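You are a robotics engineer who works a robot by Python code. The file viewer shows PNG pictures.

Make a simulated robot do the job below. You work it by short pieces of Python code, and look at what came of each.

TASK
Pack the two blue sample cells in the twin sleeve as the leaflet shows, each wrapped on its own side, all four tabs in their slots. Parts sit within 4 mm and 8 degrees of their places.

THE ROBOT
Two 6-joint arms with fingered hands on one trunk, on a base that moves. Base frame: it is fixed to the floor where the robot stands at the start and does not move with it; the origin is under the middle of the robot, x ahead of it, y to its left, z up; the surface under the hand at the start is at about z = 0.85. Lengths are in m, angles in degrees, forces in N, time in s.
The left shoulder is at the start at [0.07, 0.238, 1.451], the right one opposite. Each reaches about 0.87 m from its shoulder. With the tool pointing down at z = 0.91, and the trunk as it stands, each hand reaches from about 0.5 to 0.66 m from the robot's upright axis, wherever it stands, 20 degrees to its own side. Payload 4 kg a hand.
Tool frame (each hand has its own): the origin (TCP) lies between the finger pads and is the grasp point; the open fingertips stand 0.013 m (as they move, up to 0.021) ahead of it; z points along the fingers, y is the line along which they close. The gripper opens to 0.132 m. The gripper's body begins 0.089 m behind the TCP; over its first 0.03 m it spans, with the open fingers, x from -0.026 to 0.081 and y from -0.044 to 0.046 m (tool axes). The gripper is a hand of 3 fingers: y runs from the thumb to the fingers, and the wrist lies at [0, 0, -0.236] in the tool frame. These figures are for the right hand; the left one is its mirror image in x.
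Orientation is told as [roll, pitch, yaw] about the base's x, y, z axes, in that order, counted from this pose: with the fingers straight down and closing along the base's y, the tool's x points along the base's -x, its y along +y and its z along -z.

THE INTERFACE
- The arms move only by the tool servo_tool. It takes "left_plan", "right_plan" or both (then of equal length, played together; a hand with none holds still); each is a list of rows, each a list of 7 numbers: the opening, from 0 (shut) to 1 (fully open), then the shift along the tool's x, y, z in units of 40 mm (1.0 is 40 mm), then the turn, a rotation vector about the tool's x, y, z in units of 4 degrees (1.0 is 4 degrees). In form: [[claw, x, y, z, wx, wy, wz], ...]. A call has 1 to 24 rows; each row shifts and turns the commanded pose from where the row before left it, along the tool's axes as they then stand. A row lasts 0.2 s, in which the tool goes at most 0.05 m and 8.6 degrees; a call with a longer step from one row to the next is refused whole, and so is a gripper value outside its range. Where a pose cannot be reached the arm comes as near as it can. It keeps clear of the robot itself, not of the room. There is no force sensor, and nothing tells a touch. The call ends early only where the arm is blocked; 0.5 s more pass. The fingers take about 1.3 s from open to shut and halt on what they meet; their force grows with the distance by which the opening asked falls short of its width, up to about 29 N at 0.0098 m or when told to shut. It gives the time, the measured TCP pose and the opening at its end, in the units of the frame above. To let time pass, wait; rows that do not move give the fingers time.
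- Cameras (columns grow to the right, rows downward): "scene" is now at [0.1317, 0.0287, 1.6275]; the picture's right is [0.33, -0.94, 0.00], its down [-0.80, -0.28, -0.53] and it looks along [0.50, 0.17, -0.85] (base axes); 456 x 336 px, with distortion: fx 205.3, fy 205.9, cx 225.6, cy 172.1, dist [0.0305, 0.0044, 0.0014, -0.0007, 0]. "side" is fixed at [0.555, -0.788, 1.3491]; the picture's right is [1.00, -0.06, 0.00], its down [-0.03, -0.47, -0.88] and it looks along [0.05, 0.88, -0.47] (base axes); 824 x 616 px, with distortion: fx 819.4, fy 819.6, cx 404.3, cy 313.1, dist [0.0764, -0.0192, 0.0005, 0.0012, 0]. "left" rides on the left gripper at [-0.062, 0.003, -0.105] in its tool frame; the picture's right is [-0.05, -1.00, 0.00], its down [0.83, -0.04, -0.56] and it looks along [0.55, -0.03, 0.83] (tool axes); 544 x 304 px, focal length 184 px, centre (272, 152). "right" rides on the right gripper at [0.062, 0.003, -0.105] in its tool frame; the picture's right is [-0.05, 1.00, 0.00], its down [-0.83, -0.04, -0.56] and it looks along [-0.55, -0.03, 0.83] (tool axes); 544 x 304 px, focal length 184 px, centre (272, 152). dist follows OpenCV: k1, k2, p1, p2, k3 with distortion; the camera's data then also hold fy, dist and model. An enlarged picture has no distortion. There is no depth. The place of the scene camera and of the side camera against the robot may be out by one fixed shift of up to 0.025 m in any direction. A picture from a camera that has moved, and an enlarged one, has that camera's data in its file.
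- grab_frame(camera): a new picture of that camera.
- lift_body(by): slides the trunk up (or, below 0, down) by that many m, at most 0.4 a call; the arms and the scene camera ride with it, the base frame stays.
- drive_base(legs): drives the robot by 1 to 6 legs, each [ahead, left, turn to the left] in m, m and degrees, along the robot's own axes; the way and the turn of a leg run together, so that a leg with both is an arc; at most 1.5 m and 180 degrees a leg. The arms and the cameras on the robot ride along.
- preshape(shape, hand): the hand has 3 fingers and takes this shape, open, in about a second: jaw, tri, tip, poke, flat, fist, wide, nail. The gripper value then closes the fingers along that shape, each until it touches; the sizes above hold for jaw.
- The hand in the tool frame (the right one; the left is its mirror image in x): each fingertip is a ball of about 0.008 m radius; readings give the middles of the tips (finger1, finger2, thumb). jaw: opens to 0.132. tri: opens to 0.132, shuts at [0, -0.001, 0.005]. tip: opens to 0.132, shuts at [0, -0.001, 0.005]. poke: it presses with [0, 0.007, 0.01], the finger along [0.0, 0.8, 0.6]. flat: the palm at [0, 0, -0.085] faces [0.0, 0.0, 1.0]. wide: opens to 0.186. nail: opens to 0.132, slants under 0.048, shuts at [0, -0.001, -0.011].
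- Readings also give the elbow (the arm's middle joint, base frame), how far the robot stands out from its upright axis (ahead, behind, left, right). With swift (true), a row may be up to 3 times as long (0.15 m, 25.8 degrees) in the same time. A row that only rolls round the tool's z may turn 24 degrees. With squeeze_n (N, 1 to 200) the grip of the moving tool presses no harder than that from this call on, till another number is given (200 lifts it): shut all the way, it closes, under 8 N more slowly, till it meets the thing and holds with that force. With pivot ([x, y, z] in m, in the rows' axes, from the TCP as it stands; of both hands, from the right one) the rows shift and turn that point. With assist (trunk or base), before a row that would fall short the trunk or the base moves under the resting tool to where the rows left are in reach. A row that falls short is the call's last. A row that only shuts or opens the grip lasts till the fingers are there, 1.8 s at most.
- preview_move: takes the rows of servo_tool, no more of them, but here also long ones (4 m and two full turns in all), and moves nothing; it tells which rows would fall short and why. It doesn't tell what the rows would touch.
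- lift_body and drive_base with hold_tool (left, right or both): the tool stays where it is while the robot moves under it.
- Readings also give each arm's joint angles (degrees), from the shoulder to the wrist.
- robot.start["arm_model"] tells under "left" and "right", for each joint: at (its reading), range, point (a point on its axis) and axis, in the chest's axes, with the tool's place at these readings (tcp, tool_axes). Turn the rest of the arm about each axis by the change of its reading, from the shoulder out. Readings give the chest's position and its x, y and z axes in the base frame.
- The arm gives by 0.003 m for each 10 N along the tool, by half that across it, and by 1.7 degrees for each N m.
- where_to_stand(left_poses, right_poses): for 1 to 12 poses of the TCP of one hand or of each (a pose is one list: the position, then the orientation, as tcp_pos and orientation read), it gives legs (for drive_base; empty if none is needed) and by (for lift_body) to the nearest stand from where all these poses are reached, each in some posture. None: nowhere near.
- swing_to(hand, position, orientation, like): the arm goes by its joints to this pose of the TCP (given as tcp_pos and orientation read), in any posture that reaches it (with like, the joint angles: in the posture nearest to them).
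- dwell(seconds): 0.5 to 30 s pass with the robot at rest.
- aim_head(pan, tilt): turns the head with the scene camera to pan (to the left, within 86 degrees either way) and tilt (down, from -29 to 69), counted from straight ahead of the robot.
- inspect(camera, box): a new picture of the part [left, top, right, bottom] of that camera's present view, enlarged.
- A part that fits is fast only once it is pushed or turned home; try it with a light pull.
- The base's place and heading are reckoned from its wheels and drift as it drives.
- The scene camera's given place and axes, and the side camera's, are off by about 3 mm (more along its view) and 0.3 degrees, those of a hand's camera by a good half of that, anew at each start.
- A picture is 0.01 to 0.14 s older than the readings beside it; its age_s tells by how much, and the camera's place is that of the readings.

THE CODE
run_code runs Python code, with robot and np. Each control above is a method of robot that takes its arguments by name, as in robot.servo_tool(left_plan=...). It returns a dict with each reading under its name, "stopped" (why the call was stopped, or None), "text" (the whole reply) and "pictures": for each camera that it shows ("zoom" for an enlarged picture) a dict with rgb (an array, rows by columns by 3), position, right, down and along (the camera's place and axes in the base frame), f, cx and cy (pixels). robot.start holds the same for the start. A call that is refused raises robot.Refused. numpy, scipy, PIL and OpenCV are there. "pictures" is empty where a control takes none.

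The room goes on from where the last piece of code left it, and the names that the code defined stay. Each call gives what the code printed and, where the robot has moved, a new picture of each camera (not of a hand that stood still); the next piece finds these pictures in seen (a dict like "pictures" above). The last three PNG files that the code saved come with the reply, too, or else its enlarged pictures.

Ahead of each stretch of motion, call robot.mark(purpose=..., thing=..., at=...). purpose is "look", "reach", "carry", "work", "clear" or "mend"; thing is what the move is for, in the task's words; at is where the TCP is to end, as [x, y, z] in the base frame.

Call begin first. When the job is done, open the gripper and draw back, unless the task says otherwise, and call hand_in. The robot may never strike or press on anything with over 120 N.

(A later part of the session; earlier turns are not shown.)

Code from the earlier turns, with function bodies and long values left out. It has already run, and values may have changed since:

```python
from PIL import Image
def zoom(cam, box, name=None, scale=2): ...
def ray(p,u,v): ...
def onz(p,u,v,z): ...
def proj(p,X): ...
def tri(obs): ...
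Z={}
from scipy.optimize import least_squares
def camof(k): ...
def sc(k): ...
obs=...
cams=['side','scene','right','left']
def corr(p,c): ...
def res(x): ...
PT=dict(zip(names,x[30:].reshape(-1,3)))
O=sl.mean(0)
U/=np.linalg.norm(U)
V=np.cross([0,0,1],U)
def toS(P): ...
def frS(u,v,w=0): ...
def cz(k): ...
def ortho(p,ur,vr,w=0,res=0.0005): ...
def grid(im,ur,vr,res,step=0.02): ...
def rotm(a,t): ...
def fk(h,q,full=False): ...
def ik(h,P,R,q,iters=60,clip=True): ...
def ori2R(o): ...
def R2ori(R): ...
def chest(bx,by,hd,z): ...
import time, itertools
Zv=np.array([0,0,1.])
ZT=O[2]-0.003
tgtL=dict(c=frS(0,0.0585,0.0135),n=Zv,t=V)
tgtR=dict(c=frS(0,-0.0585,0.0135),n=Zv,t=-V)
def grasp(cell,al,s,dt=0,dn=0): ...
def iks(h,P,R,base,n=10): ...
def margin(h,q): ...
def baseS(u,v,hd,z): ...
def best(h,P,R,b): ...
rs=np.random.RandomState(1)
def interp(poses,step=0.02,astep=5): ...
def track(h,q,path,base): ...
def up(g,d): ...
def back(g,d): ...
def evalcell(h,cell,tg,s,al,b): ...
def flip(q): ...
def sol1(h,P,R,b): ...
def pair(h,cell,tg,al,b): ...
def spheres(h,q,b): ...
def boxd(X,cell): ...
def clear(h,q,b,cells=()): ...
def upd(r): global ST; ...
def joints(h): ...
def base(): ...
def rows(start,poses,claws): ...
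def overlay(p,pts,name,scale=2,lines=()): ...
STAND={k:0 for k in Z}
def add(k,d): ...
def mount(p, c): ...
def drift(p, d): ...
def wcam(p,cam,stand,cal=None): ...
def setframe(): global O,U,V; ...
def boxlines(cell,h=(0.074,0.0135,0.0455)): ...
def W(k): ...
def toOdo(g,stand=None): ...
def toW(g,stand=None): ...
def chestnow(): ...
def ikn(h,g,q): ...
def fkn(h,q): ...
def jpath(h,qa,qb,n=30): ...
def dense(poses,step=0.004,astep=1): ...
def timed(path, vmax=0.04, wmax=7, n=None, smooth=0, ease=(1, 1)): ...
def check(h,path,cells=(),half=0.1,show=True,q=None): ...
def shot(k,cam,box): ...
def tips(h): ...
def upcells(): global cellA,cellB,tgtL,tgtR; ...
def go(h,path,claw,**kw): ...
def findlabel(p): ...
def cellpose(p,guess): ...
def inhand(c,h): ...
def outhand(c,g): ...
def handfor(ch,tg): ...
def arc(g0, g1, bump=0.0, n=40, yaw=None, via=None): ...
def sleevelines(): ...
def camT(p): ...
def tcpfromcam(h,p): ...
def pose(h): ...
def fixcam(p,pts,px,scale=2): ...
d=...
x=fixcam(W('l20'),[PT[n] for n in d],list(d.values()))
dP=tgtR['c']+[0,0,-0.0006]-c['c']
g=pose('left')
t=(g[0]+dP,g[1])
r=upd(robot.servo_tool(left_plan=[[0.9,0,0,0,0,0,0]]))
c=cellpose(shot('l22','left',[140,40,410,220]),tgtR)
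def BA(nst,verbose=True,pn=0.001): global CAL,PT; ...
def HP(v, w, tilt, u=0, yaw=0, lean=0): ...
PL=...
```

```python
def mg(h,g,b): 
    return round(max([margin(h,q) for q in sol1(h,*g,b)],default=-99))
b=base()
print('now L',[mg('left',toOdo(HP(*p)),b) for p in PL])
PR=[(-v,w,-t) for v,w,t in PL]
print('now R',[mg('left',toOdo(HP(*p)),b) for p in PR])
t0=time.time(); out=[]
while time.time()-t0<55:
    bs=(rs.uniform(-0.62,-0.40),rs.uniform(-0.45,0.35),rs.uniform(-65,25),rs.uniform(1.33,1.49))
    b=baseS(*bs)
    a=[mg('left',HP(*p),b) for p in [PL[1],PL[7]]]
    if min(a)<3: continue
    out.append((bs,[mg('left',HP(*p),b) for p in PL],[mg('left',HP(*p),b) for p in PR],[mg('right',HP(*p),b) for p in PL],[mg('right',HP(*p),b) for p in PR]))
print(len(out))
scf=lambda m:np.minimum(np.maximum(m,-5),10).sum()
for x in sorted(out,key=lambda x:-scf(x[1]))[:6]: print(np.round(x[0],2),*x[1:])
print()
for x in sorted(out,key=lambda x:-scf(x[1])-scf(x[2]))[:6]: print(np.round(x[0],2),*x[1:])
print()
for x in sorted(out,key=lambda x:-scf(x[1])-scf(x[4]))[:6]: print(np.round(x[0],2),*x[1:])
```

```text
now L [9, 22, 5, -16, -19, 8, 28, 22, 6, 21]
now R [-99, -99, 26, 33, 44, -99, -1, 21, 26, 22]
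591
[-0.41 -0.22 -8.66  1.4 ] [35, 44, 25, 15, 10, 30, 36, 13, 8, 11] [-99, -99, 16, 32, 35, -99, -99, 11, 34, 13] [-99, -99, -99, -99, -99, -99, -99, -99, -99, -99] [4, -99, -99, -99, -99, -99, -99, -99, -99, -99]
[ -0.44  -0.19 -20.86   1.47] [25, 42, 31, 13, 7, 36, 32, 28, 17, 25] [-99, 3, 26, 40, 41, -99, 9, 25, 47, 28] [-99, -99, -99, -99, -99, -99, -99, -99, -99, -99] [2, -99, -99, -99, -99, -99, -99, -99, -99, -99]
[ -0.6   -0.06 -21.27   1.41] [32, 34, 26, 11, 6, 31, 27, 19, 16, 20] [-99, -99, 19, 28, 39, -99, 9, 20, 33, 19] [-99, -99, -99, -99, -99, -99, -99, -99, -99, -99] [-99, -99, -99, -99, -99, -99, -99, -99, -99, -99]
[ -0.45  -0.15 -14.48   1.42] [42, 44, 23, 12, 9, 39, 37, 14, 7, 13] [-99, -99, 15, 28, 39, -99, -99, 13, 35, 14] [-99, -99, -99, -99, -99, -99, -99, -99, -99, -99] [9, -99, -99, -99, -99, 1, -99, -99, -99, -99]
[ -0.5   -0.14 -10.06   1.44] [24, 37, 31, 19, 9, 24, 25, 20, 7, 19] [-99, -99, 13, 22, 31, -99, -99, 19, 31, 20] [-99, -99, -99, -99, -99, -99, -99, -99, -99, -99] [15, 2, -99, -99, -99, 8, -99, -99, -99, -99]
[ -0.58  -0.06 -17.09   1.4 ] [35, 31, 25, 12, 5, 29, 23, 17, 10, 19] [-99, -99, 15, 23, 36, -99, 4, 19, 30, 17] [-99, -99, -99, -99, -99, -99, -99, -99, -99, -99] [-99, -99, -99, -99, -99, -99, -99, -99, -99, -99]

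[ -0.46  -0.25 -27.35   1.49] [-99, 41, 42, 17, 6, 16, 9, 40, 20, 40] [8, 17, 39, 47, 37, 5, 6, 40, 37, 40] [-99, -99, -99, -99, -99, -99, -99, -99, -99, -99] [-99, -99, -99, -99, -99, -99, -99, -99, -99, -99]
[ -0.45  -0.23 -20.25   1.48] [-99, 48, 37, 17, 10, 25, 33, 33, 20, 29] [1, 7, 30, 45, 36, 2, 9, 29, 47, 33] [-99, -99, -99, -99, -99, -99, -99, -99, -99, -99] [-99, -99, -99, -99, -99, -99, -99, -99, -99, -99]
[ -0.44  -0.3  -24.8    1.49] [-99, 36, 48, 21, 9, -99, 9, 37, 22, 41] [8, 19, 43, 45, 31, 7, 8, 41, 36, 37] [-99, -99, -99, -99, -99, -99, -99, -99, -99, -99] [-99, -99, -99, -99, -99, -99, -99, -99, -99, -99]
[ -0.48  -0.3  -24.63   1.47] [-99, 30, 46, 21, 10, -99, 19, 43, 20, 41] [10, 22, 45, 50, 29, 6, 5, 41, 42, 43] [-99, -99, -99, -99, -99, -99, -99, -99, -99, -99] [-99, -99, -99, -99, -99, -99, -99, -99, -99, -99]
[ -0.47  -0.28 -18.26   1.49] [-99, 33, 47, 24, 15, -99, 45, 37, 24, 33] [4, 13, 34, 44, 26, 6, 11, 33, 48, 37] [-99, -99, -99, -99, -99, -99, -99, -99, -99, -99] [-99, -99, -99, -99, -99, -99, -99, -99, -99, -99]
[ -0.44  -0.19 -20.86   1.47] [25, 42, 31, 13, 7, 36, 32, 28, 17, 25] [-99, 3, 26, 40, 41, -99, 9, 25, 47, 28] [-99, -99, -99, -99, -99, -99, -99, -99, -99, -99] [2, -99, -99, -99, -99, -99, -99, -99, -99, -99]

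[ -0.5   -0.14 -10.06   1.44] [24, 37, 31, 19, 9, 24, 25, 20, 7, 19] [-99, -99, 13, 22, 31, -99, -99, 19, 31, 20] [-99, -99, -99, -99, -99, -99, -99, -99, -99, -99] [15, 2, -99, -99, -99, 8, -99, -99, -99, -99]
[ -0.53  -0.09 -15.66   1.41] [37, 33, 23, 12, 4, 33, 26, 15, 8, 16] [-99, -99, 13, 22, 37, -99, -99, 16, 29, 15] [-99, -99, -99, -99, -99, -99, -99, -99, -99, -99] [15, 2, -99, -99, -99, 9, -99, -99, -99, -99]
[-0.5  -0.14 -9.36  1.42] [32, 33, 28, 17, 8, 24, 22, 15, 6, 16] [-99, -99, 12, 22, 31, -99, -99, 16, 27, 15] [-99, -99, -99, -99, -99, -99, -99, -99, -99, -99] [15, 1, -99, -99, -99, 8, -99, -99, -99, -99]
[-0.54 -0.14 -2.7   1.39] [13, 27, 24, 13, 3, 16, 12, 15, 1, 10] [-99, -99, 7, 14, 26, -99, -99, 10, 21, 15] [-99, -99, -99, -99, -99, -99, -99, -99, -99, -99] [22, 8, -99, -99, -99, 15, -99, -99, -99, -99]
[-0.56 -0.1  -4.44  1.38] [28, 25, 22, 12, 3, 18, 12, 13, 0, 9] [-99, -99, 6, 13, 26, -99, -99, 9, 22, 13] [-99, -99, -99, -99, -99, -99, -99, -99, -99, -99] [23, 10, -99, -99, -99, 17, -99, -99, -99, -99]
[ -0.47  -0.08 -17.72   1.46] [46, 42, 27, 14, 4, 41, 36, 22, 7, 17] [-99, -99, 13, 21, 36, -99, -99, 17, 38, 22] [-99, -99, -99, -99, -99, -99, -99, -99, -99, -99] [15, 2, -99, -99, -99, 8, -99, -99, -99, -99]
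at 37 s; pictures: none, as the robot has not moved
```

```python
def qq(h,g,b):
    s=sol1(h,*g,b)
    if not s: return None
    q=max(s,key=lambda q:margin(h,q)) ; return np.round(q).astype(int).tolist(),round(margin(h,q))
for bs in [(-0.50,0,0,1.45),(-0.54,0,0,1.45),(-0.54,0,0,1.40),(-0.58,0,0,1.40)]:
    b=baseS(*bs); print(bs)
    for p in [(0.27,0,0),(0.27,0,-45),(0.25,0.005,45),(0.25,0.005,60),(0.18,0.11,45),(0.15,0.1,-70),(0.03,0.04,0),(0.03,0.04,-15),(0.03,0.04,-30),(-0.01,0.04,-30),(-0.01,0.04,-45)]:
        print('  ',p,qq('left',HP(*p),b),qq('left',HP(*p,lean=20),b),'| R',qq('right',HP(-p[0],p[1],-p[2]),b),qq('right',HP(-p[0],p[1],-p[2],yaw=180),b))
```

```text
(-0.5, 0, 0, 1.45)
   (0.27, 0, 0) ([17, 4, 67, 4, -84, 88], 27) ([2, 5, 83, 5, -65, 89], 28) | R ([17, 4, 67, 4, -84, -91], 27) ([17, 4, 67, 4, -84, 89], 27)
   (0.27, 0, -45) None ([10, 21, 54, 76, -65, 61], 44) | R None None
   (0.25, 0.005, 45) ([28, -15, 34, -59, -81, 118], 8) ([7, -17, 61, -70, -63, 112], 6) | R ([28, -15, 34, -59, -81, -62], 8) ([28, -15, 34, -59, -81, 118], 8)
   (0.25, 0.005, 60) None ([17, -18, 37, -89, -70, 129], 5) | R None None
   (0.18, 0.11, 45) None None | R None None
   (0.15, 0.1, -70) ([25, 14, 42, 81, -92, 65], 23) ([5, 15, 67, 91, -71, 72], 38) | R ([24, 13, 43, -99, 92, 66], 23) ([24, 13, 43, 81, -92, 66], 23)
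   (0.03, 0.04, 0) None None | R None None
   (0.03, 0.04, -15) ([18, -18, 67, -2, -85, 96], 5) ([2, -23, 84, -8, -66, 91], 0) | R ([18, -18, 67, -2, -85, -84], 5) ([18, -18, 67, -2, -85, 96], 5)
   (0.03, 0.04, -30) ([17, -11, 66, 20, -83, 91], 12) ([2, -14, 83, 16, -65, 89], 9) | R ([17, -11, 66, 20, -83, -89], 12) ([17, -11, 66, 20, -83, 91], 12)
   (-0.01, 0.04, -30) ([18, -15, 63, 16, -80, 92], 8) ([2, -20, 80, 11, -63, 89], 3) | R ([18, -15, 63, 15, -80, -88], 8) ([18, -15, 63, 15, -80, 92], 8)
   (-0.01, 0.04, -45) ([19, -9, 57, 38, -77, 84], 14) ([3, -12, 75, 36, -60, 84], 11) | R ([19, -9, 57, 37, -77, -96], 14) ([19, -9, 57, 37, -77, 84], 14)
(-0.54, 0, 0, 1.45)
   (0.27, 0, 0) ([26, 4, 53, 3, -79, 88], 27) ([9, 4, 74, 5, -64, 89], 27) | R ([26, 3, 54, 3, -80, -92], 26) ([26, 3, 54, 3, -80, 88], 26)
   (0.27, 0, -45) None ([21, 19, 39, 74, -65, 56], 37) | R None None
   (0.25, 0.005, 45) None ([17, -15, 49, -69, -63, 116], 8) | R None None
   (0.25, 0.005, 60) None None | R None None
   (0.18, 0.11, 45) None None | R None None
   (0.15, 0.1, -70) None ([14, 14, 57, 90, -72, 69], 37) | R None None
   (0.03, 0.04, 0) ([31, -22, 47, -19, -80, 105], 1) None | R ([31, -22, 47, -19, -80, -75], 1) ([31, -22, 47, -19, -80, 105], 1)
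   (0.03, 0.04, -15) ([27, -16, 54, 1, -81, 97], 7) ([10, -20, 75, -6, -65, 94], 3) | R ([27, -16, 54, 1, -80, -83], 7) ([27, -16, 54, 1, -80, 97], 7)
   (0.03, 0.04, -30) ([27, -10, 53, 22, -79, 90], 13) ([10, -13, 74, 18, -63, 90], 10) | R ([27, -10, 53, 22, -78, -90], 13) ([27, -10, 53, 22, -78, 90], 13)
   (-0.01, 0.04, -30) ([28, -14, 49, 19, -75, 92], 9) ([10, -18, 71, 13, -61, 91], 5) | R ([28, -14, 49, 18, -75, -88], 9) ([28, -14, 49, 18, -75, 92], 9)
   (-0.01, 0.04, -45) ([30, -8, 40, 40, -72, 81], 15) ([11, -11, 66, 38, -58, 83], 12) | R ([30, -8, 40, 40, -72, -99], 15) ([30, -8, 40, 40, -72, 81], 15)
(-0.54, 0, 0, 1.4)
   (0.27, 0, 0) ([24, 4, 66, 4, -90, 88], 25) ([8, 5, 85, 5, -73, 89], 28) | R ([24, 4, 66, 3, -90, -92], 25) ([24, 4, 66, 3, -90, 88], 25)
   (0.27, 0, -45) ([45, 18, 12, 57, -82, 54], 10) ([14, 22, 58, 73, -68, 70], 45) | R ([42, 18, 18, 57, -83, -123], 16) ([42, 18, 18, 57, -83, 57], 16)
   (0.25, 0.005, 45) ([33, -15, 37, -57, -85, 112], 8) ([12, -17, 65, -67, -67, 105], 6) | R ([33, -15, 37, -57, -85, -67], 8) ([33, -15, 37, -57, -85, 112], 8)
   (0.25, 0.005, 60) None ([18, -19, 46, -86, -72, 119], 4) | R None None
   (0.18, 0.11, 45) None None | R None None
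   (0.15, 0.1, -70) ([30, 14, 43, 80, -94, 72], 21) ([10, 16, 71, 88, -72, 80], 39) | R ([30, 14, 44, -100, 94, 72], 21) ([30, 14, 44, 80, -94, 72], 21)
   (0.03, 0.04, 0) None None | R None None
   (0.03, 0.04, -15) ([26, -18, 65, -1, -90, 98], 5) None | R ([26, -18, 65, -1, -90, -82], 5) ([26, -18, 65, -1, -90, 98], 5)
   (0.03, 0.04, -30) ([24, -11, 65, 20, -88, 94], 12) ([8, -15, 84, 15, -72, 93], 8) | R ([24, -11, 65, 20, -88, -86], 12) ([24, -11, 65, 20, -88, 94], 12)
   (-0.01, 0.04, -30) ([26, -15, 62, 16, -85, 95], 8) ([9, -20, 82, 9, -70, 93], 3) | R ([26, -15, 62, 16, -85, -84], 8) ([26, -15, 62, 16, -85, 96], 8)
   (-0.01, 0.04, -45) ([26, -9, 57, 37, -82, 88], 14) ([9, -12, 78, 33, -66, 90], 11) | R ([26, -9, 57, 37, -82, -91], 14) ([26, -9, 57, 37, -82, 89], 14)
(-0.58, 0, 0, 1.4)
   (0.27, 0, 0) ([33, 3, 51, 3, -84, 88], 26) ([16, 4, 75, 5, -71, 89], 27) | R ([33, 3, 51, 3, -85, -92], 26) ([33, 3, 51, 3, -85, 88], 26)
   (0.27, 0, -45) None ([25, 20, 44, 70, -68, 65], 42) | R None None
   (0.25, 0.005, 45) None ([21, -16, 53, -66, -67, 109], 7) | R None None
   (0.25, 0.005, 60) None ([33, -17, 22, -84, -72, 128], 6) | R None None
   (0.18, 0.11, 45) ([42, -22, 38, -59, -97, 108], 1) None | R ([42, -23, 38, -59, -97, -72], 0) ([42, -23, 38, -59, -97, 108], 0)
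   (0.15, 0.1, -70) None ([19, 14, 59, 87, -73, 77], 37) | R None None
   (0.03, 0.04, 0) ([40, -21, 42, -16, -84, 106], 2) None | R ([40, -21, 42, -16, -84, -74], 2) ([40, -21, 42, -16, -84, 106], 2)
   (0.03, 0.04, -15) ([36, -15, 50, 2, -85, 99], 8) ([17, -20, 75, -6, -71, 96], 3) | R ([36, -16, 50, 2, -85, -81], 7) ([36, -16, 50, 2, -85, 99], 7)
   (0.03, 0.04, -30) ([34, -9, 50, 22, -83, 93], 14) ([16, -13, 74, 16, -69, 94], 10) | R ([34, -10, 50, 22, -82, -87], 13) ([34, -10, 50, 22, -82, 93], 13)
   (-0.01, 0.04, -30) ([36, -13, 46, 19, -79, 94], 10) ([17, -18, 71, 11, -67, 95], 5) | R ([36, -13, 46, 19, -79, -85], 10) ([36, -13, 46, 19, -79, 95], 10)
   (-0.01, 0.04, -45) ([37, -8, 39, 40, -76, 84], 15) ([17, -11, 67, 35, -63, 89], 12) | R ([37, -8, 39, 40, -76, -95], 15) ([37, -8, 39, 40, -76, 85], 15)
at 37 s; pictures: none, as the robot has not moved
```

```python
p=shot('sc4','scene',[170,20,300,140]); overlay(p,[],'a.png',2)
p2=wcam(robot.grab_frame(camera='scene')['pictures']['scene'],'scene',1)
for n,uv in dict(frontleft=(231,126),frontright=(273,98),backleft=(193,97)).items(): print(n,np.round(toS(onz(p2,*uv,ZT))*1000))
print(toS(toW(pose('right'))[0]))
```

```text
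frontleft [ 182. -393.   -3.]
frontright [ 203. -711.   -3.]
backleft [ 487. -364.   -3.]
[-0.4373 -0.4611  0.2024]
at 37 s; pictures: a.png
```

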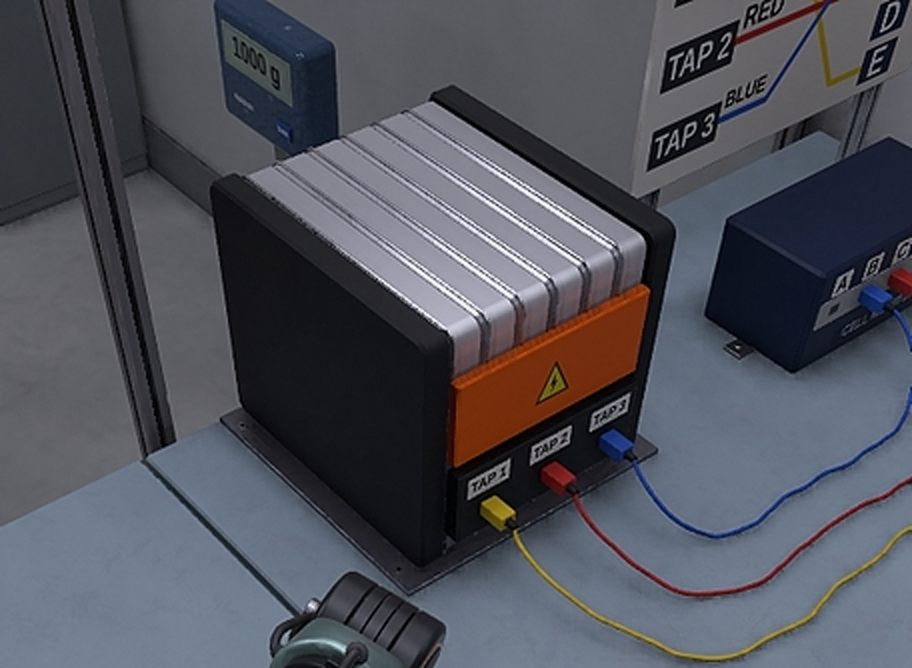

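```python
bt=baseS(-0.505,0.0,0,1.45); bt=(bt[0],bt[1],np.degrees(np.arctan2(U[1],U[0])),1.45)
Pb,Rb=toOdo((np.array([bt[0],bt[1],0]),rotm(Zv,np.radians(bt[2])))); hd=np.degrees(np.arctan2(Rb[1,0],Rb[0,0]))
bx,by,bh,_=base(); th=np.radians(hd-bh)
dbody=rotm(Zv,-np.radians(bh))@(Pb-[bx,by,0]); leg=rotm(Zv,-th/2)@dbody/(np.sin(th/2)/(th/2))
print(leg,np.degrees(th))
hov=toOdo(HP(0.268,0.11,0,yaw=180))
Rr=rotm(Zv,-th); hov0=(np.array([bx,by,0])+Rr@(hov[0]-Pb),Rr@hov[1])
g=pose('left'); g1=up(back(g,0.025),0.02)
pathL=timed(dense([g,g1])+arc(g1,hov0)[1:],0.035,7,smooth=1.0)
check('left',pathL,[tgtL,tgtR])
pv=robot.preview_move(left_plan=rows(g,pathL,0.9))['text']; print(pv)
if 'every row' in pv:
    robot.mark(purpose='clear',thing='far blue sample cell',at=hov0[0].tolist())
    r=go('left',pathL,0.9)
    robot.mark(purpose='reach',thing='left wing of the twin sleeve',at=hov[0].tolist())
    r=upd(robot.drive_base(legs=[[float(leg[0]),float(leg[1]),float(np.degrees(th))]]))
    r=upd(robot.preshape(shape='nail',hand='left')); print(r['text'])
    print(toS(toW((np.array([*base()[:2],0]),np.eye(3)))[0]))
```

```text
[ 0.0772 -0.1835  0.    ] 57.3801258885653
[ -1 -68  29] [  40   -3   30  -18  -97 -118] 18  {'table': 0.09, 'leaf': 0.29, 'c0': 0.13, 'c1': 0.064, 'fing': 0.012}
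[ -1 -74  48] [  37   -3   38  -17 -102 -119] 13  {'table': 0.11, 'leaf': 0.299, 'c0': 0.146, 'c1': 0.084, 'fing': 0.017}
[  1 -79  65] [  34   -3   47  -15 -106 -118] 9  {'table': 0.129, 'leaf': 0.304, 'c0': 0.159, 'c1': 0.104, 'fing': 0.028}
[  3 -81  73] [  31   -1   55  -11 -108 -115] 7  {'table': 0.141, 'leaf': 0.3, 'c0': 0.163, 'c1': 0.115, 'fing': 0.034}
[  5 -83  80] [  28    0   63   -6 -108 -111] 7  {'table': 0.152, 'leaf': 0.297, 'c0': 0.167, 'c1': 0.125, 'fing': 0.041}
[  6 -85  87] [  25    2   69   -2 -108 -106] 7  {'table': 0.162, 'leaf': 0.294, 'c0': 0.171, 'c1': 0.135, 'fing': 0.049}
[  8 -87  95] [  22    3   76    1 -107 -101] 8  {'table': 0.172, 'leaf': 0.293, 'c0': 0.175, 'c1': 0.145, 'fing': 0.06}
[ 10 -89 102] [  19    4   81    3 -106  -96] 9  {'table': 0.18, 'leaf': 0.292, 'c0': 0.179, 'c1': 0.153, 'fing': 0.067}
[ 12 -90 107] [  17    5   86    4 -105  -92] 10  {'table': 0.186, 'leaf': 0.293, 'c0': 0.182, 'c1': 0.159, 'fing': 0.073}
[ 12 -91 110] [  16    5   87    5 -104  -90] 11  {'table': 0.189, 'leaf': 0.293, 'c0': 0.183, 'c1': 0.162, 'fing': 0.075}
every row is in reach
left fingertips at the last pose, as now bent (base frame): [[0.62, -0.117, 0.97], [0.64, -0.131, 0.971], [0.737, 0.027, 0.972]]
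left t 39.3 S [ 12.2 -89.7 110.9] err [-0.3  1.3  0.9] [0.4 0.1 0.3] w 0.1685 q [  16.    4.   88.    4. -105.  -90.]
  tips [[-71.4, -129.1, 116.6], [-58.1, -149.2, 117.5], [90.9, -39.7, 119.1]]
clock: 43.3
left_tcp_pos: [0.5493, 0.267, 0.9648]
left_orientation: [-0.3, -0.5, -159.2]
left_grip_width: 0.1318
left_shape: nail
left_fingertips: [[-0.0122, 0.0743, 0.004], [0.0122, 0.0743, 0.0049], [0.0001, -0.0762, 0.0039]]
left_joint angles: [16.2, 4.4, 0.0, 88.4, 4.2, -105.0, -90.0]
left_elbow: [0.2546, 0.1535, 1.1543]
right_tcp_pos: [0.819, -0.2481, 1.0555]
right_orientation: [0.0, 0.1, 20.6]
right_grip_width: 0.1321
right_shape: jaw
right_fingertips: [[0.0119, 0.0746, 0.005], [-0.0124, 0.0738, 0.0046], [0.0, -0.075, 0.0041]]
right_joint angles: [32.9, 10.3, 0.0, 79.2, 9.3, -112.2, -92.1]
right_elbow: [0.5253, -0.3371, 1.2027]
trunk travel left (down, up): [-0.897, 0.043]
robot x, y, heading: [0.1719, -0.1608, 20.7]
stands out: [0.612, 0.265, 0.352, 0.397]
chest position: [0.1767, -0.1573, 1.4492]
chest axes: [[0.9355, 0.3534, -0.0029], [-0.3534, 0.9355, 0.0001], [0.0027, 0.0009, 1.0]]
head pan, tilt: [19.3, 58.0]
[-0.5044 -0.0032 -0.8539]
at 43 s; pictures: scene, right, left, side
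```

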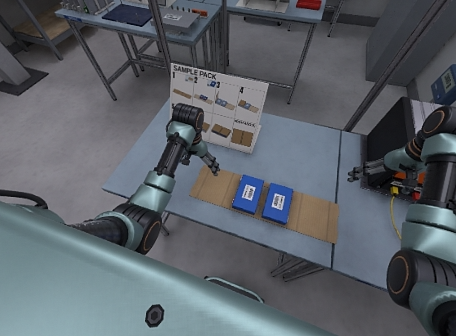

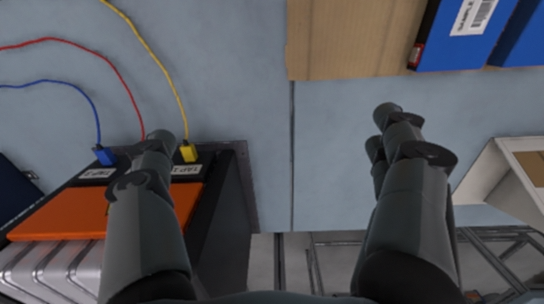

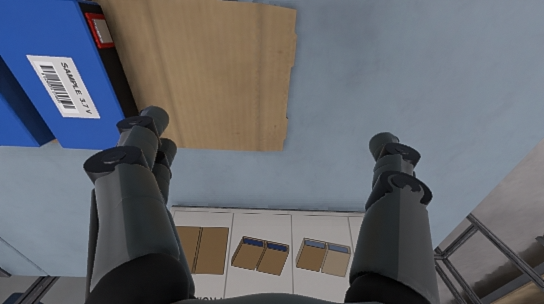

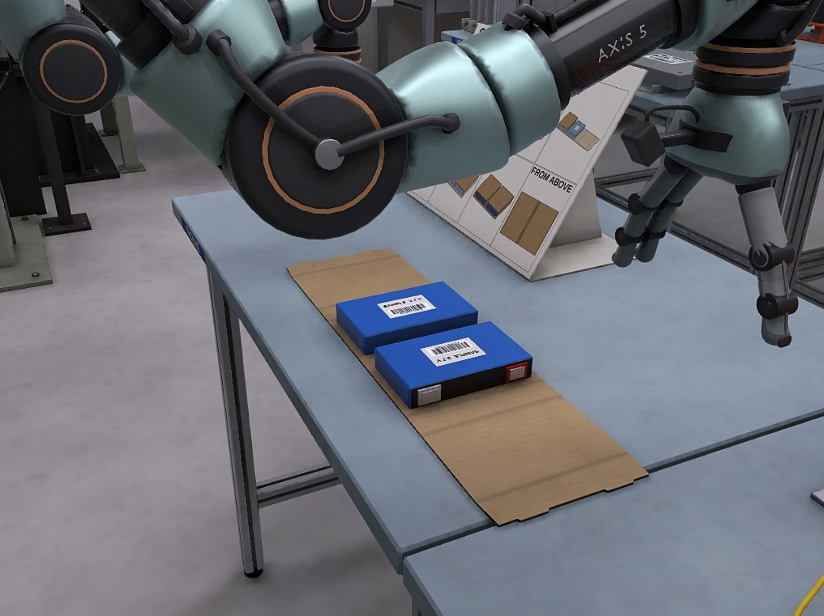

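```python
CAL['D']=list(CAL['D'][:2])+[CAL['D'][1].copy()]; CUR=2
allp=np.array([PT[n] for n in PT if n[:2] in('NL','NR','FL','FR','co','ta')])
overlay(shot('l30','left',[150,0,380,160]),allp,'a.png',2)
overlay(shot('r30','right',[270,0,500,100]),allp,'b.png',2)
overlay(shot('sc30','scene',[228,170,298,228]),allp,'c.png',2)
```

```text
at 43 s; pictures: a.png, b.png, c.png
```

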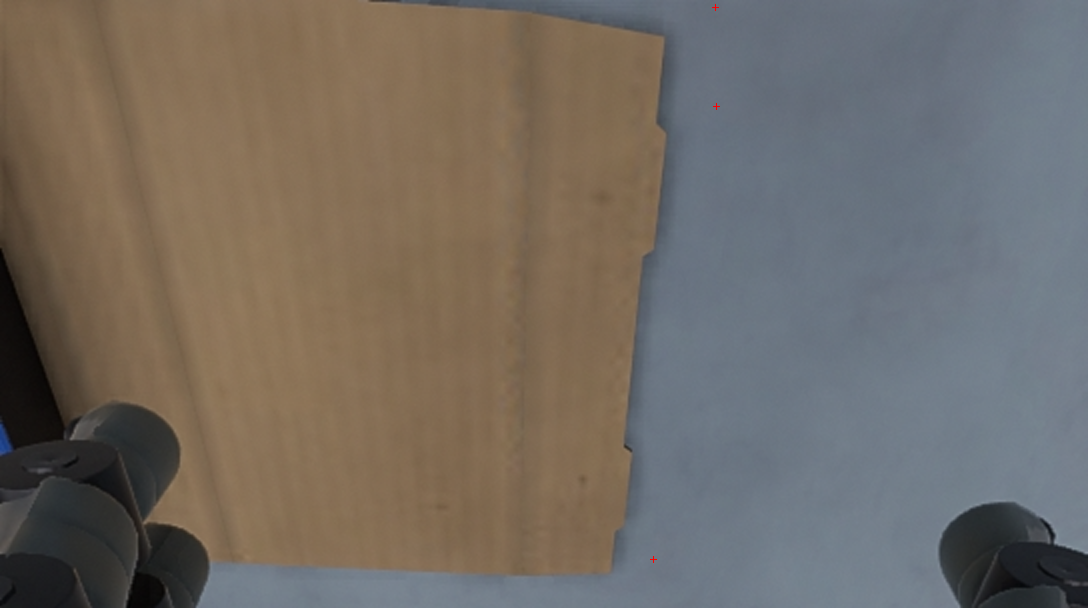

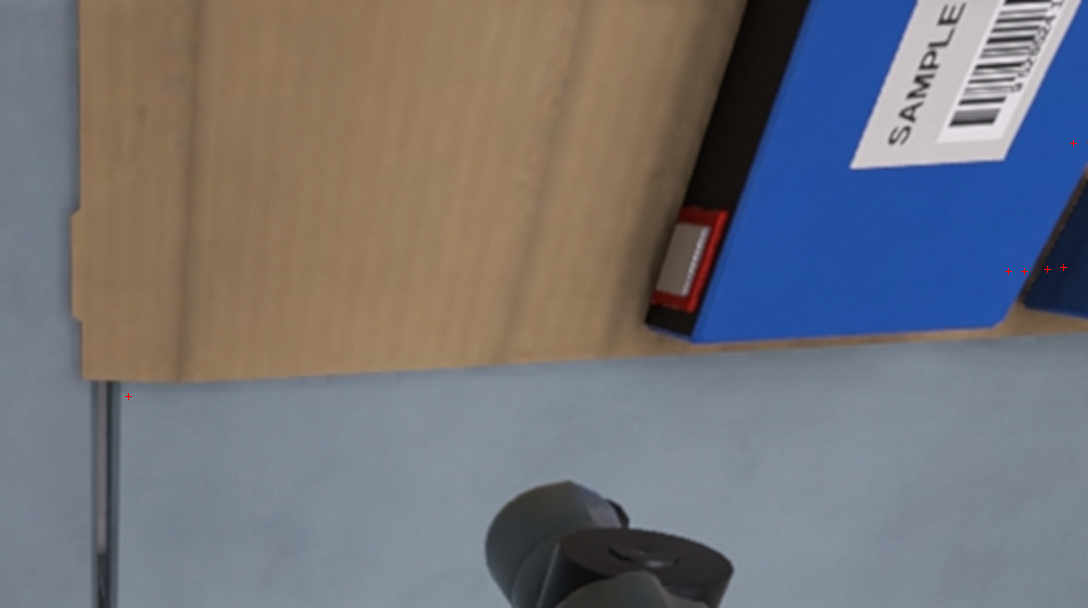

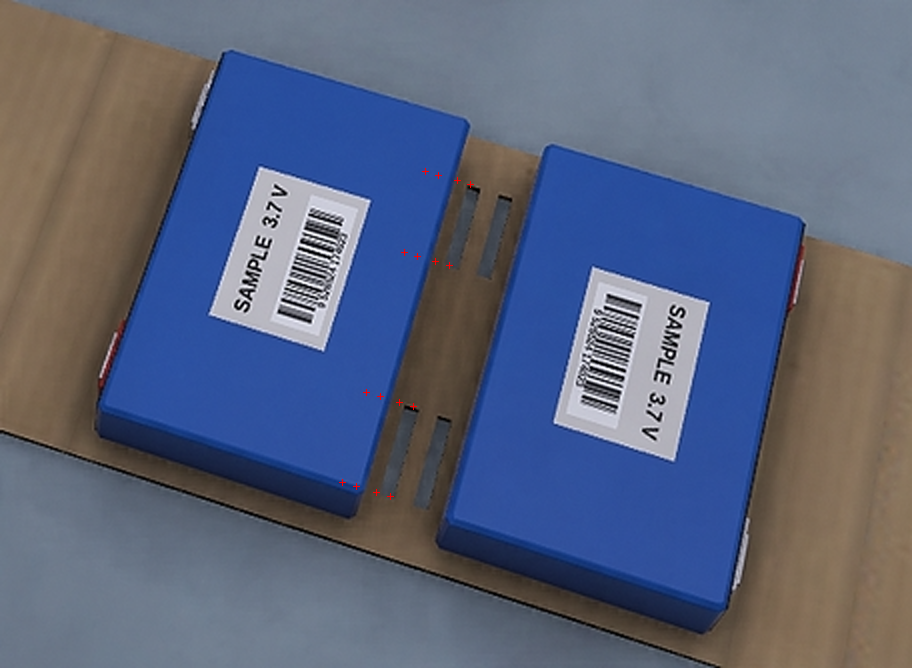

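```python
add('l30',{'cornerLN':(665,37),'cornerLF':(611,573),'tabLN':(667,134)})
add('r30',{'cornerRF':(83,380)})
add('sc30',{'FL_fl':(467,186),'FL_fr':(481,189),'FL_nl':(446,266),'FL_nr':(459,270),'FR_fl':(499,195),'FR_fr':(513,199),'FR_nl':(478,276),'FR_nr':(492,280),
'NL_fl':(405,405),'NL_fr':(419,409),'NR_fl':(438,416),'NR_fr':(452,420),'NR_nl':(415,507),'NR_nr':(430,511)})
BA(2); setframe(); upcells()
for uv in [[(259,166),(371,199),(323,351),(208,315)],[(593,266),(710,302),(675,461),(553,423)]]:
    P=np.array([toS(onz(W('sc30'),u/2,v/2,O[2]+0.0268)) for u,v in uv])*1000; print(P.round(1).tolist(),P.mean(0))
overlay(W('sc30'),[],'c.png',2,sleevelines()+boxlines(tgtL)+boxlines(tgtR))
ur=(-0.1,0.1); vr=(0.09,0.31)
a=ortho(W('l30'),ur,vr,res=0.00025); Image.fromarray(grid(a,ur,vr,0.00025,0.01)).save('a.png')
print(toS(toW(pose('left'))[0]),R2ori(toW(pose('left'))[1]))
```

```text
cost 46.19209088943339 507 1.6931355357611722
side [0.0806 0.572  0.1591] [0.2175 0.0642 0.019 ]
scene [0.1297 0.0632 0.6327] [ 0.0534 -0.0466  0.0232]
right [0.6998 0.9915 0.0695] [-0.1378 -0.1495 -0.0485]
left [-0.687  -1.0452 -0.6742] [-0.0714 -0.0343  0.0456]
{'side': array([ 0.0018, -0.0034, -0.0145]), 'scene': array([-0.0007, -0.0042, -0.0142])} [array([0., 0., 0.]), array([-0.0014, -0.0059, -0.006 ]), array([-0.0064,  0.0066,  0.0152])] sd drift [0.0011 0.0011 0.0022 0.0012 0.0012 0.0025] sd pt [0.0011 0.0011 0.0008]
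['l1'] [-0.   0.7 -0.1]; ['l10'] [-0.5 -0.5  0.4]; ['l12'] [-0.2  0.2  0.7]; ['l2', 'l3'] [0.6 0.  0.1]; ['l20'] [ 0.1  0.1 -1.1]; ['l21'] [-0.  -0.  -0.4]; ['l30'] [-0.1 -0.2  0.1]; ['l5', 'l6'] [-0.1 -0.6  0.1]; ['r1', 'r2', 'r3'] [0.2 0.2 0.5]; ['r30'] [-0.   0.2  0.1]; ['r4'] [ 0.1 -0.1 -0.5]; ['sc1', 'sc2', 'sc3'] [0.1 0.1 0.1]; ['sc30'] [-0.1 -0.1 -0.1]; O [0.6371 0.025  0.8539] 21.632072738690628
[-0.1314  0.3456  0.0915] [0.1316 0.189  0.0916]
[[29.8, 79.3, 26.8], [30.1, 39.0, 26.8], [-30.6, 39.5, 26.8], [-30.6, 79.6, 26.8]] [-0.3076 59.3484 26.8   ]
[[30.1, -39.0, 26.8], [29.8, -79.1, 26.8], [-30.4, -79.0, 26.8], [-30.5, -38.6, 26.8]] [ -0.2522 -58.9412  26.8   ]
[0.0014 0.2677 0.1124] [  -0.2036   -0.4518 -158.2468]
at 43 s; pictures: c.png, a.png
```

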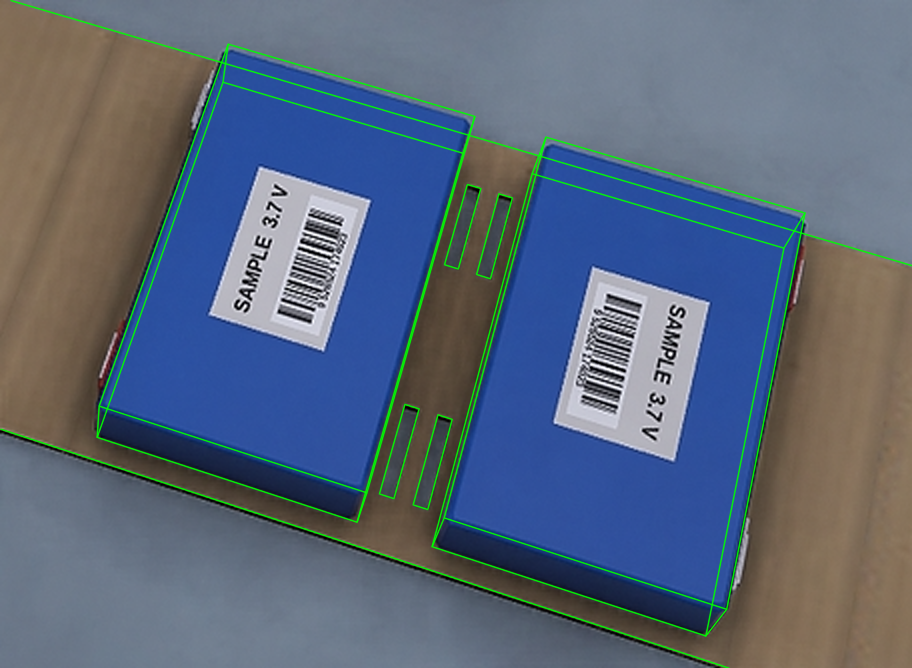

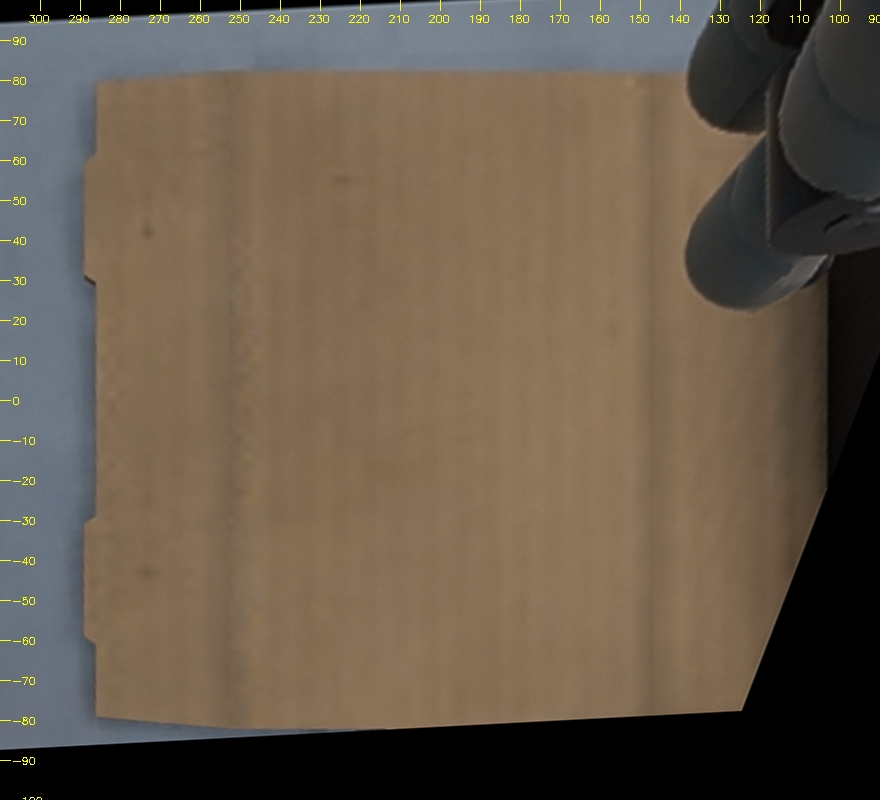

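```python
t=toOdo(HP(0.268,0.02,0,yaw=180))
robot.mark(purpose='reach',thing='left wing of the twin sleeve',at=toOdo(HP(0.268,0.0,0,yaw=180))[0].tolist())
p=timed(dense([pose('left'),t]),0.022)
r=go('left',p,list(np.linspace(0.85,0.35,len(p)-1))+[0.35])
print(r['left_fingertips'])
overlay(shot('l31','left',[190,60,360,220]),tips('left'),'a.png',2)
overlay(shot('side31','side',[300,215,380,275]),tips('left'),'b.png',1.3)
```

```text
left t 45.8 S [  0.1 270.2  18.6] err [ 0.2  2.2 -1.4] [-0.   0.   0.1] w 0.0447 q [ 16.   4.  72.   4. -88. -91.]
  tips [[-12.0, 238.5, 29.6], [11.8, 239.4, 29.8], [-0.7, 302.0, 31.6]]
[[-0.0122, 0.0317, -0.011], [0.0116, 0.0309, -0.0112], [-0.0007, -0.0317, -0.013]]
at 46 s; pictures: scene, left, side, a.png, b.png
```

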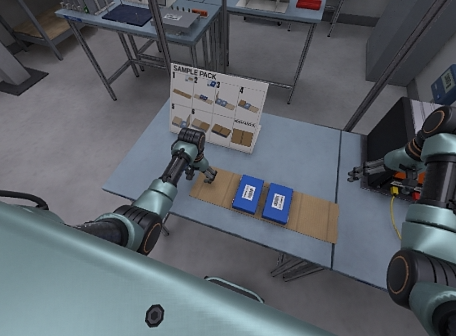

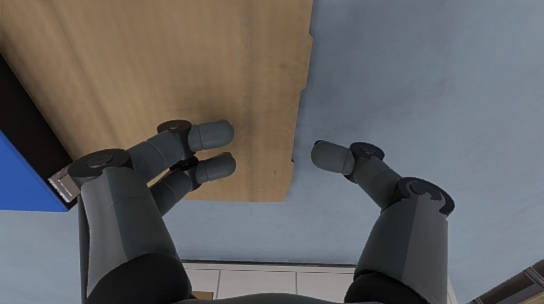

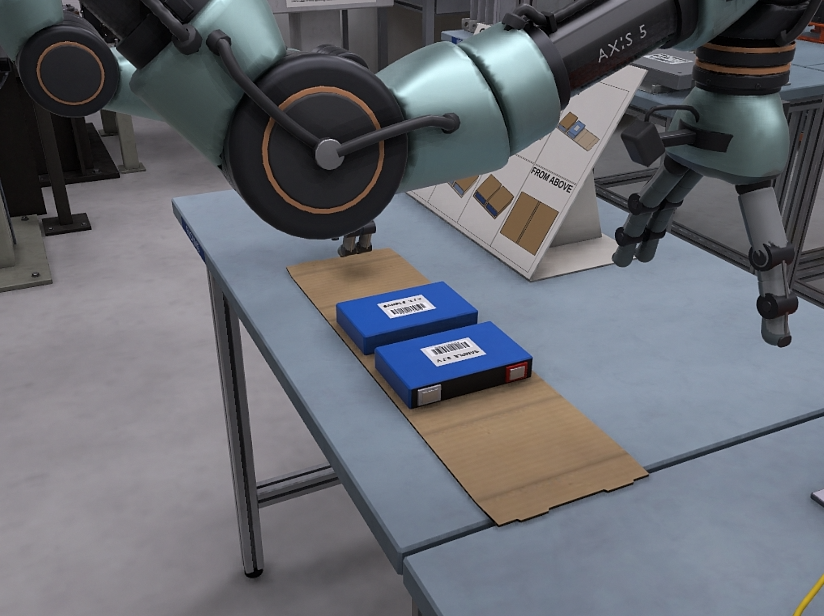

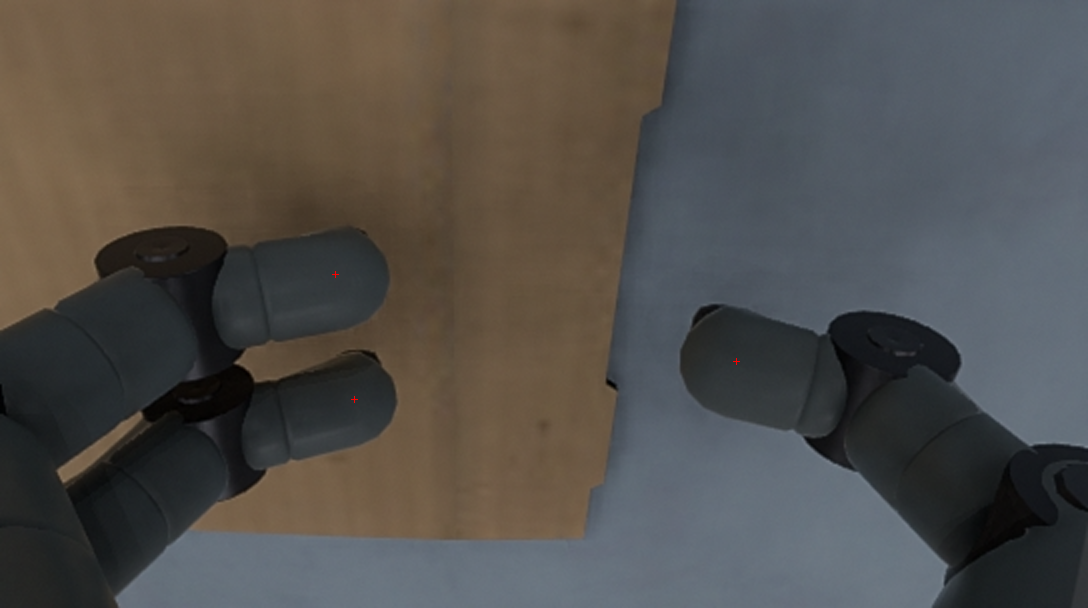

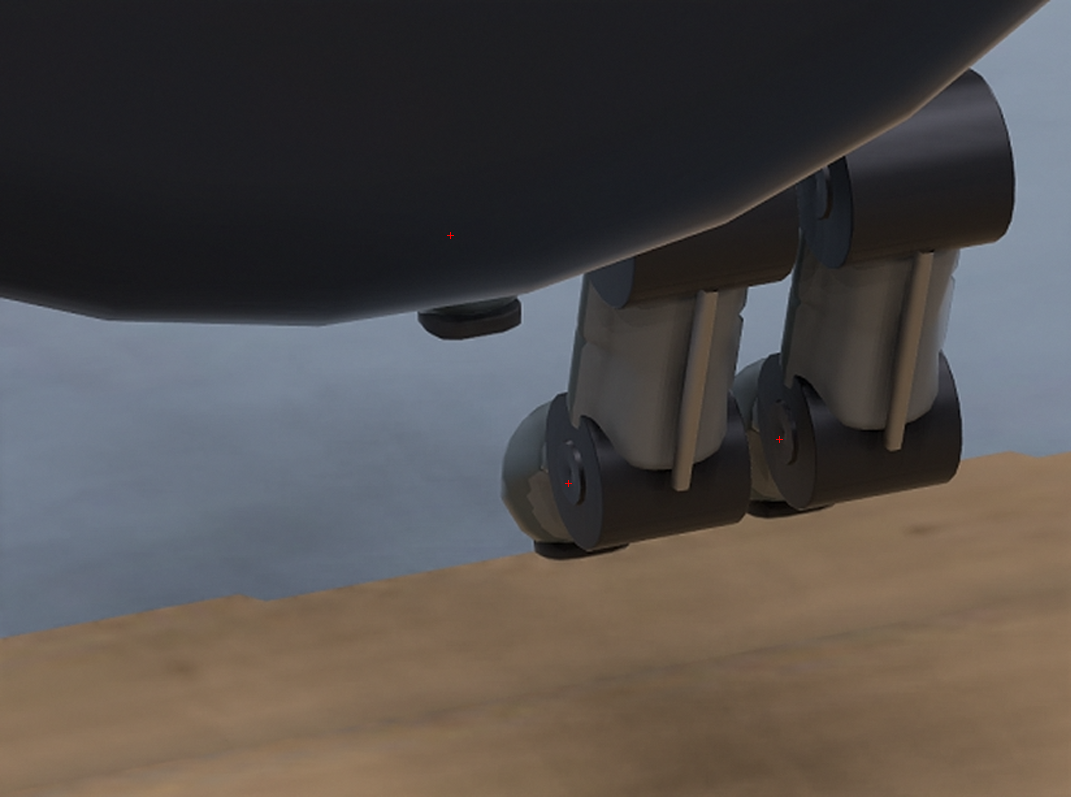

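```python
def bytip(tip,v,w,tilt,u=0,yaw=180,lean=0):
    P,R=HP(v,w,tilt,u,yaw,lean); return toOdo((P-R@np.array(tip),R))
d31={'tabLNi':(641,117),'tabLFi':(608,380),'cornerLF':(584,538)}
x=fixcam(W('l31'),[frS(-0.029,0.286),frS(0.029,0.286),PT['cornerLF']],list(d31.values()))
TH=np.array([0,-0.0317,-0.013])
t=bytip(TH,0.2985,0.0058,-5.5)
g=pose('left'); g=(g[0]+x[:3],g[1])
print(toS(toW(g)[0]),toS(toW(t)[0]))
robot.mark(purpose='reach',thing='left wing of the twin sleeve',at=t[0].tolist())
path=timed(dense([g,up(t,0.004),t]),0.007,2)
r=upd(robot.servo_tool(left_plan=rows(g,path,0.35)))
print(r['left_fingertips'],toS(tips('left'))*1000)
overlay(shot('l32','left',[190,60,360,220]),tips('left'),'a.png',2)
overlay(shot('side32','side',[300,225,380,285]),tips('left'),'b.png',1.3)
```

```text
cam fix [ 0.9 -0.7  1. ] [-0.02  0.04 -0.06] rms 1.42
[0.001  0.2695 0.0196] [-0.      0.2657 -0.0041]
[[-0.0122, 0.0317, -0.011], [0.0116, 0.0309, -0.0112], [-0.0007, -0.0317, -0.013]] [[-12.8253 234.1093  10.3126]
 [ 10.973  234.9677  10.4626]
 [ -1.4358 297.4383   6.3727]]
at 47 s; pictures: scene, left, side, a.png, b.png
```

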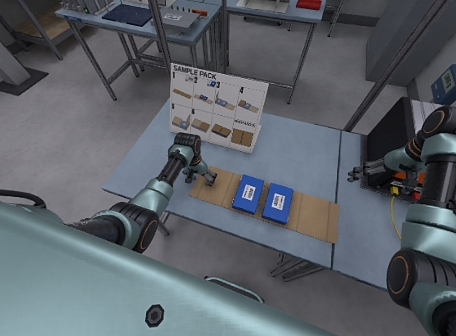

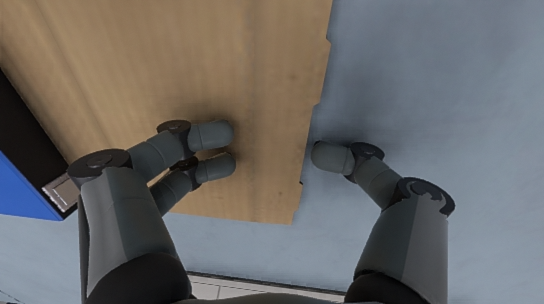

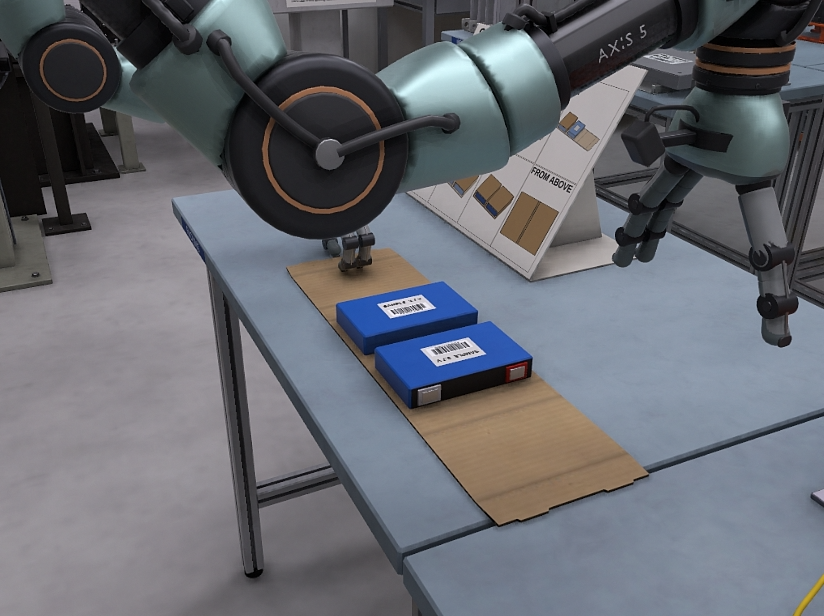

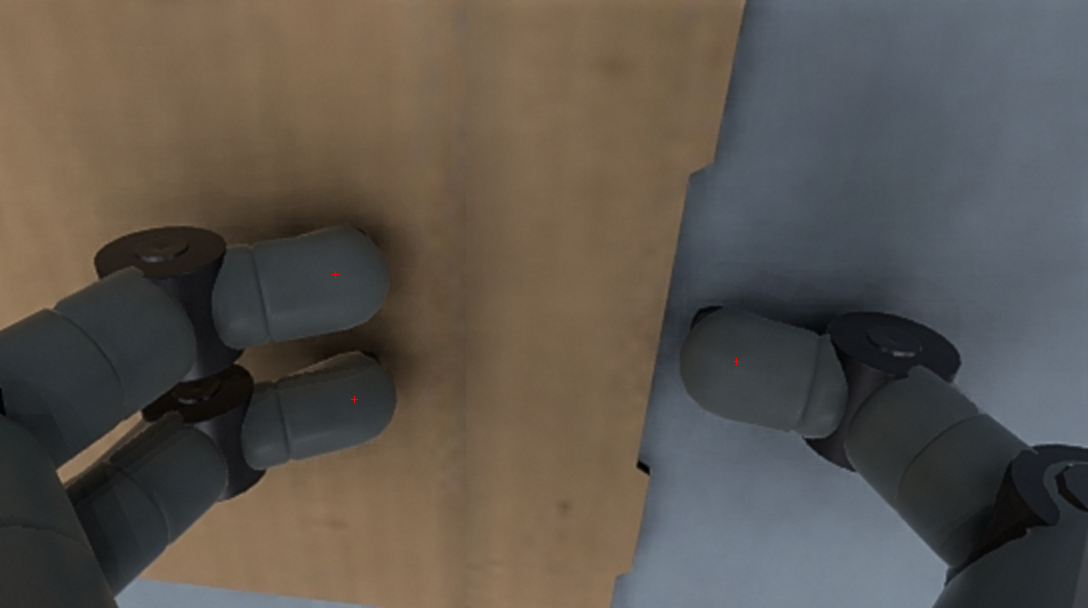

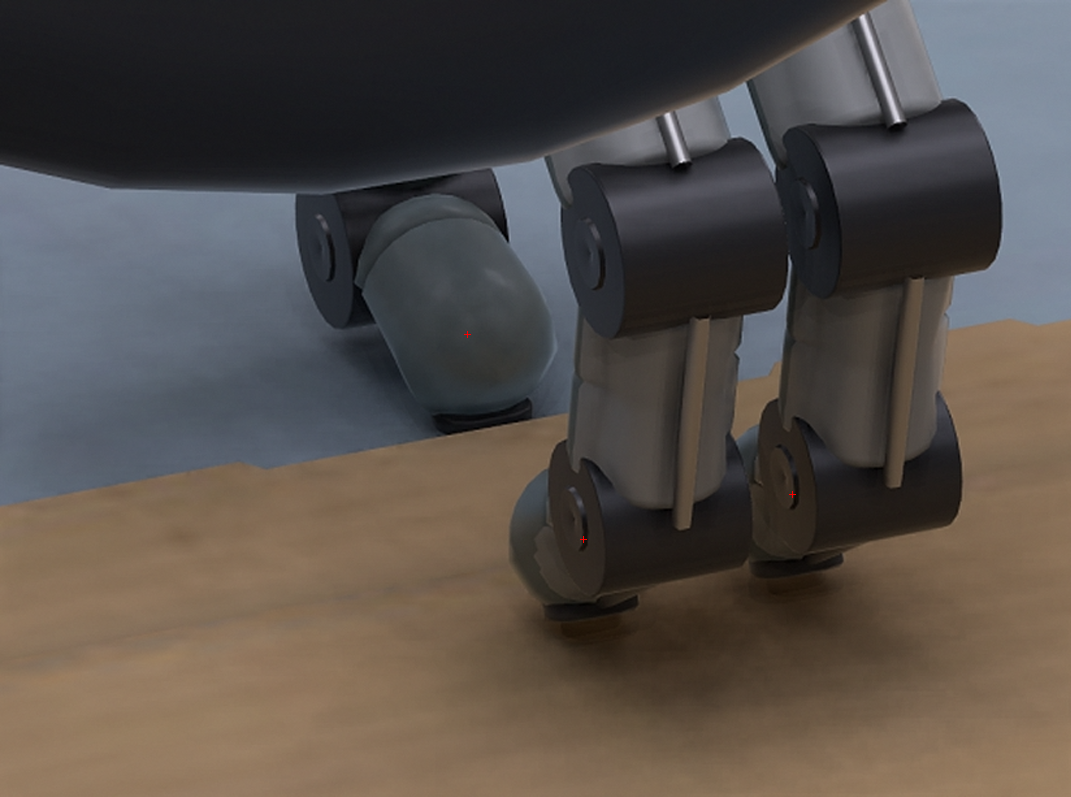

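```python
def rel(h,steps,claws,**kw):
    # steps: list of (du,dv,dw,dtilt) in mm/deg, cumulative from the present pose, turned about pivot (S coords, m)
    piv=kw.pop('piv',None); g=pose(h); gw=toW(g); path=[]
    pv=gw[0] if piv is None else frS(*piv)
    for du,dv,dw,dt in steps:
        R=rotm(U,np.radians(dt)); path.append(toOdo((pv+R@(gw[0]-pv)+(du*U+dv*V+dw*Zv)/1000,R@gw[1])))
    r=upd(robot.servo_tool(**{h+'_plan':rows(g,path,claws)},**kw))
    print(h,'t',r['clock'],'w',r[h+'_grip_width'],r[h+'_fingertips'],'q',np.round(joints(h))); print('  tips',np.round(toS(tips(h))*1000,1).tolist())
    return r
robot.mark(purpose='work',thing='left wing of the twin sleeve',at=toOdo(HP(0.263,-0.006,0))[0].tolist())
r=rel('left',[(0,-0.5,-1.2,0),(0,-1,-2.3,0),(0,-1,-2.3,0),(0,-1.5,-2.3,0),(0,-2,-2.3,0),(0,-2,-2.3,0)],[0.35,0.35,0.35,0.31,0.27,0.27],squeeze_n=8)
overlay(shot('l33','left',[190,60,360,220]),tips('left'),'a.png',2)
overlay(shot('side33','side',[300,225,380,285]),tips('left'),'b.png',1.3,sleevelines())
```

```text
left t 49.5 w 0.0356 [[-0.012, 0.0245, -0.011], [0.0112, 0.0245, -0.0105], [0.0004, -0.0264, -0.0116]] q [ 16.   6.  67.  11. -83. -93.]
  tips [[-12.5, 240.5, 7.8], [10.7, 240.5, 7.4], [-0.1, 291.3, 3.9]]
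at 49 s; pictures: scene, left, side, a.png, b.png
```

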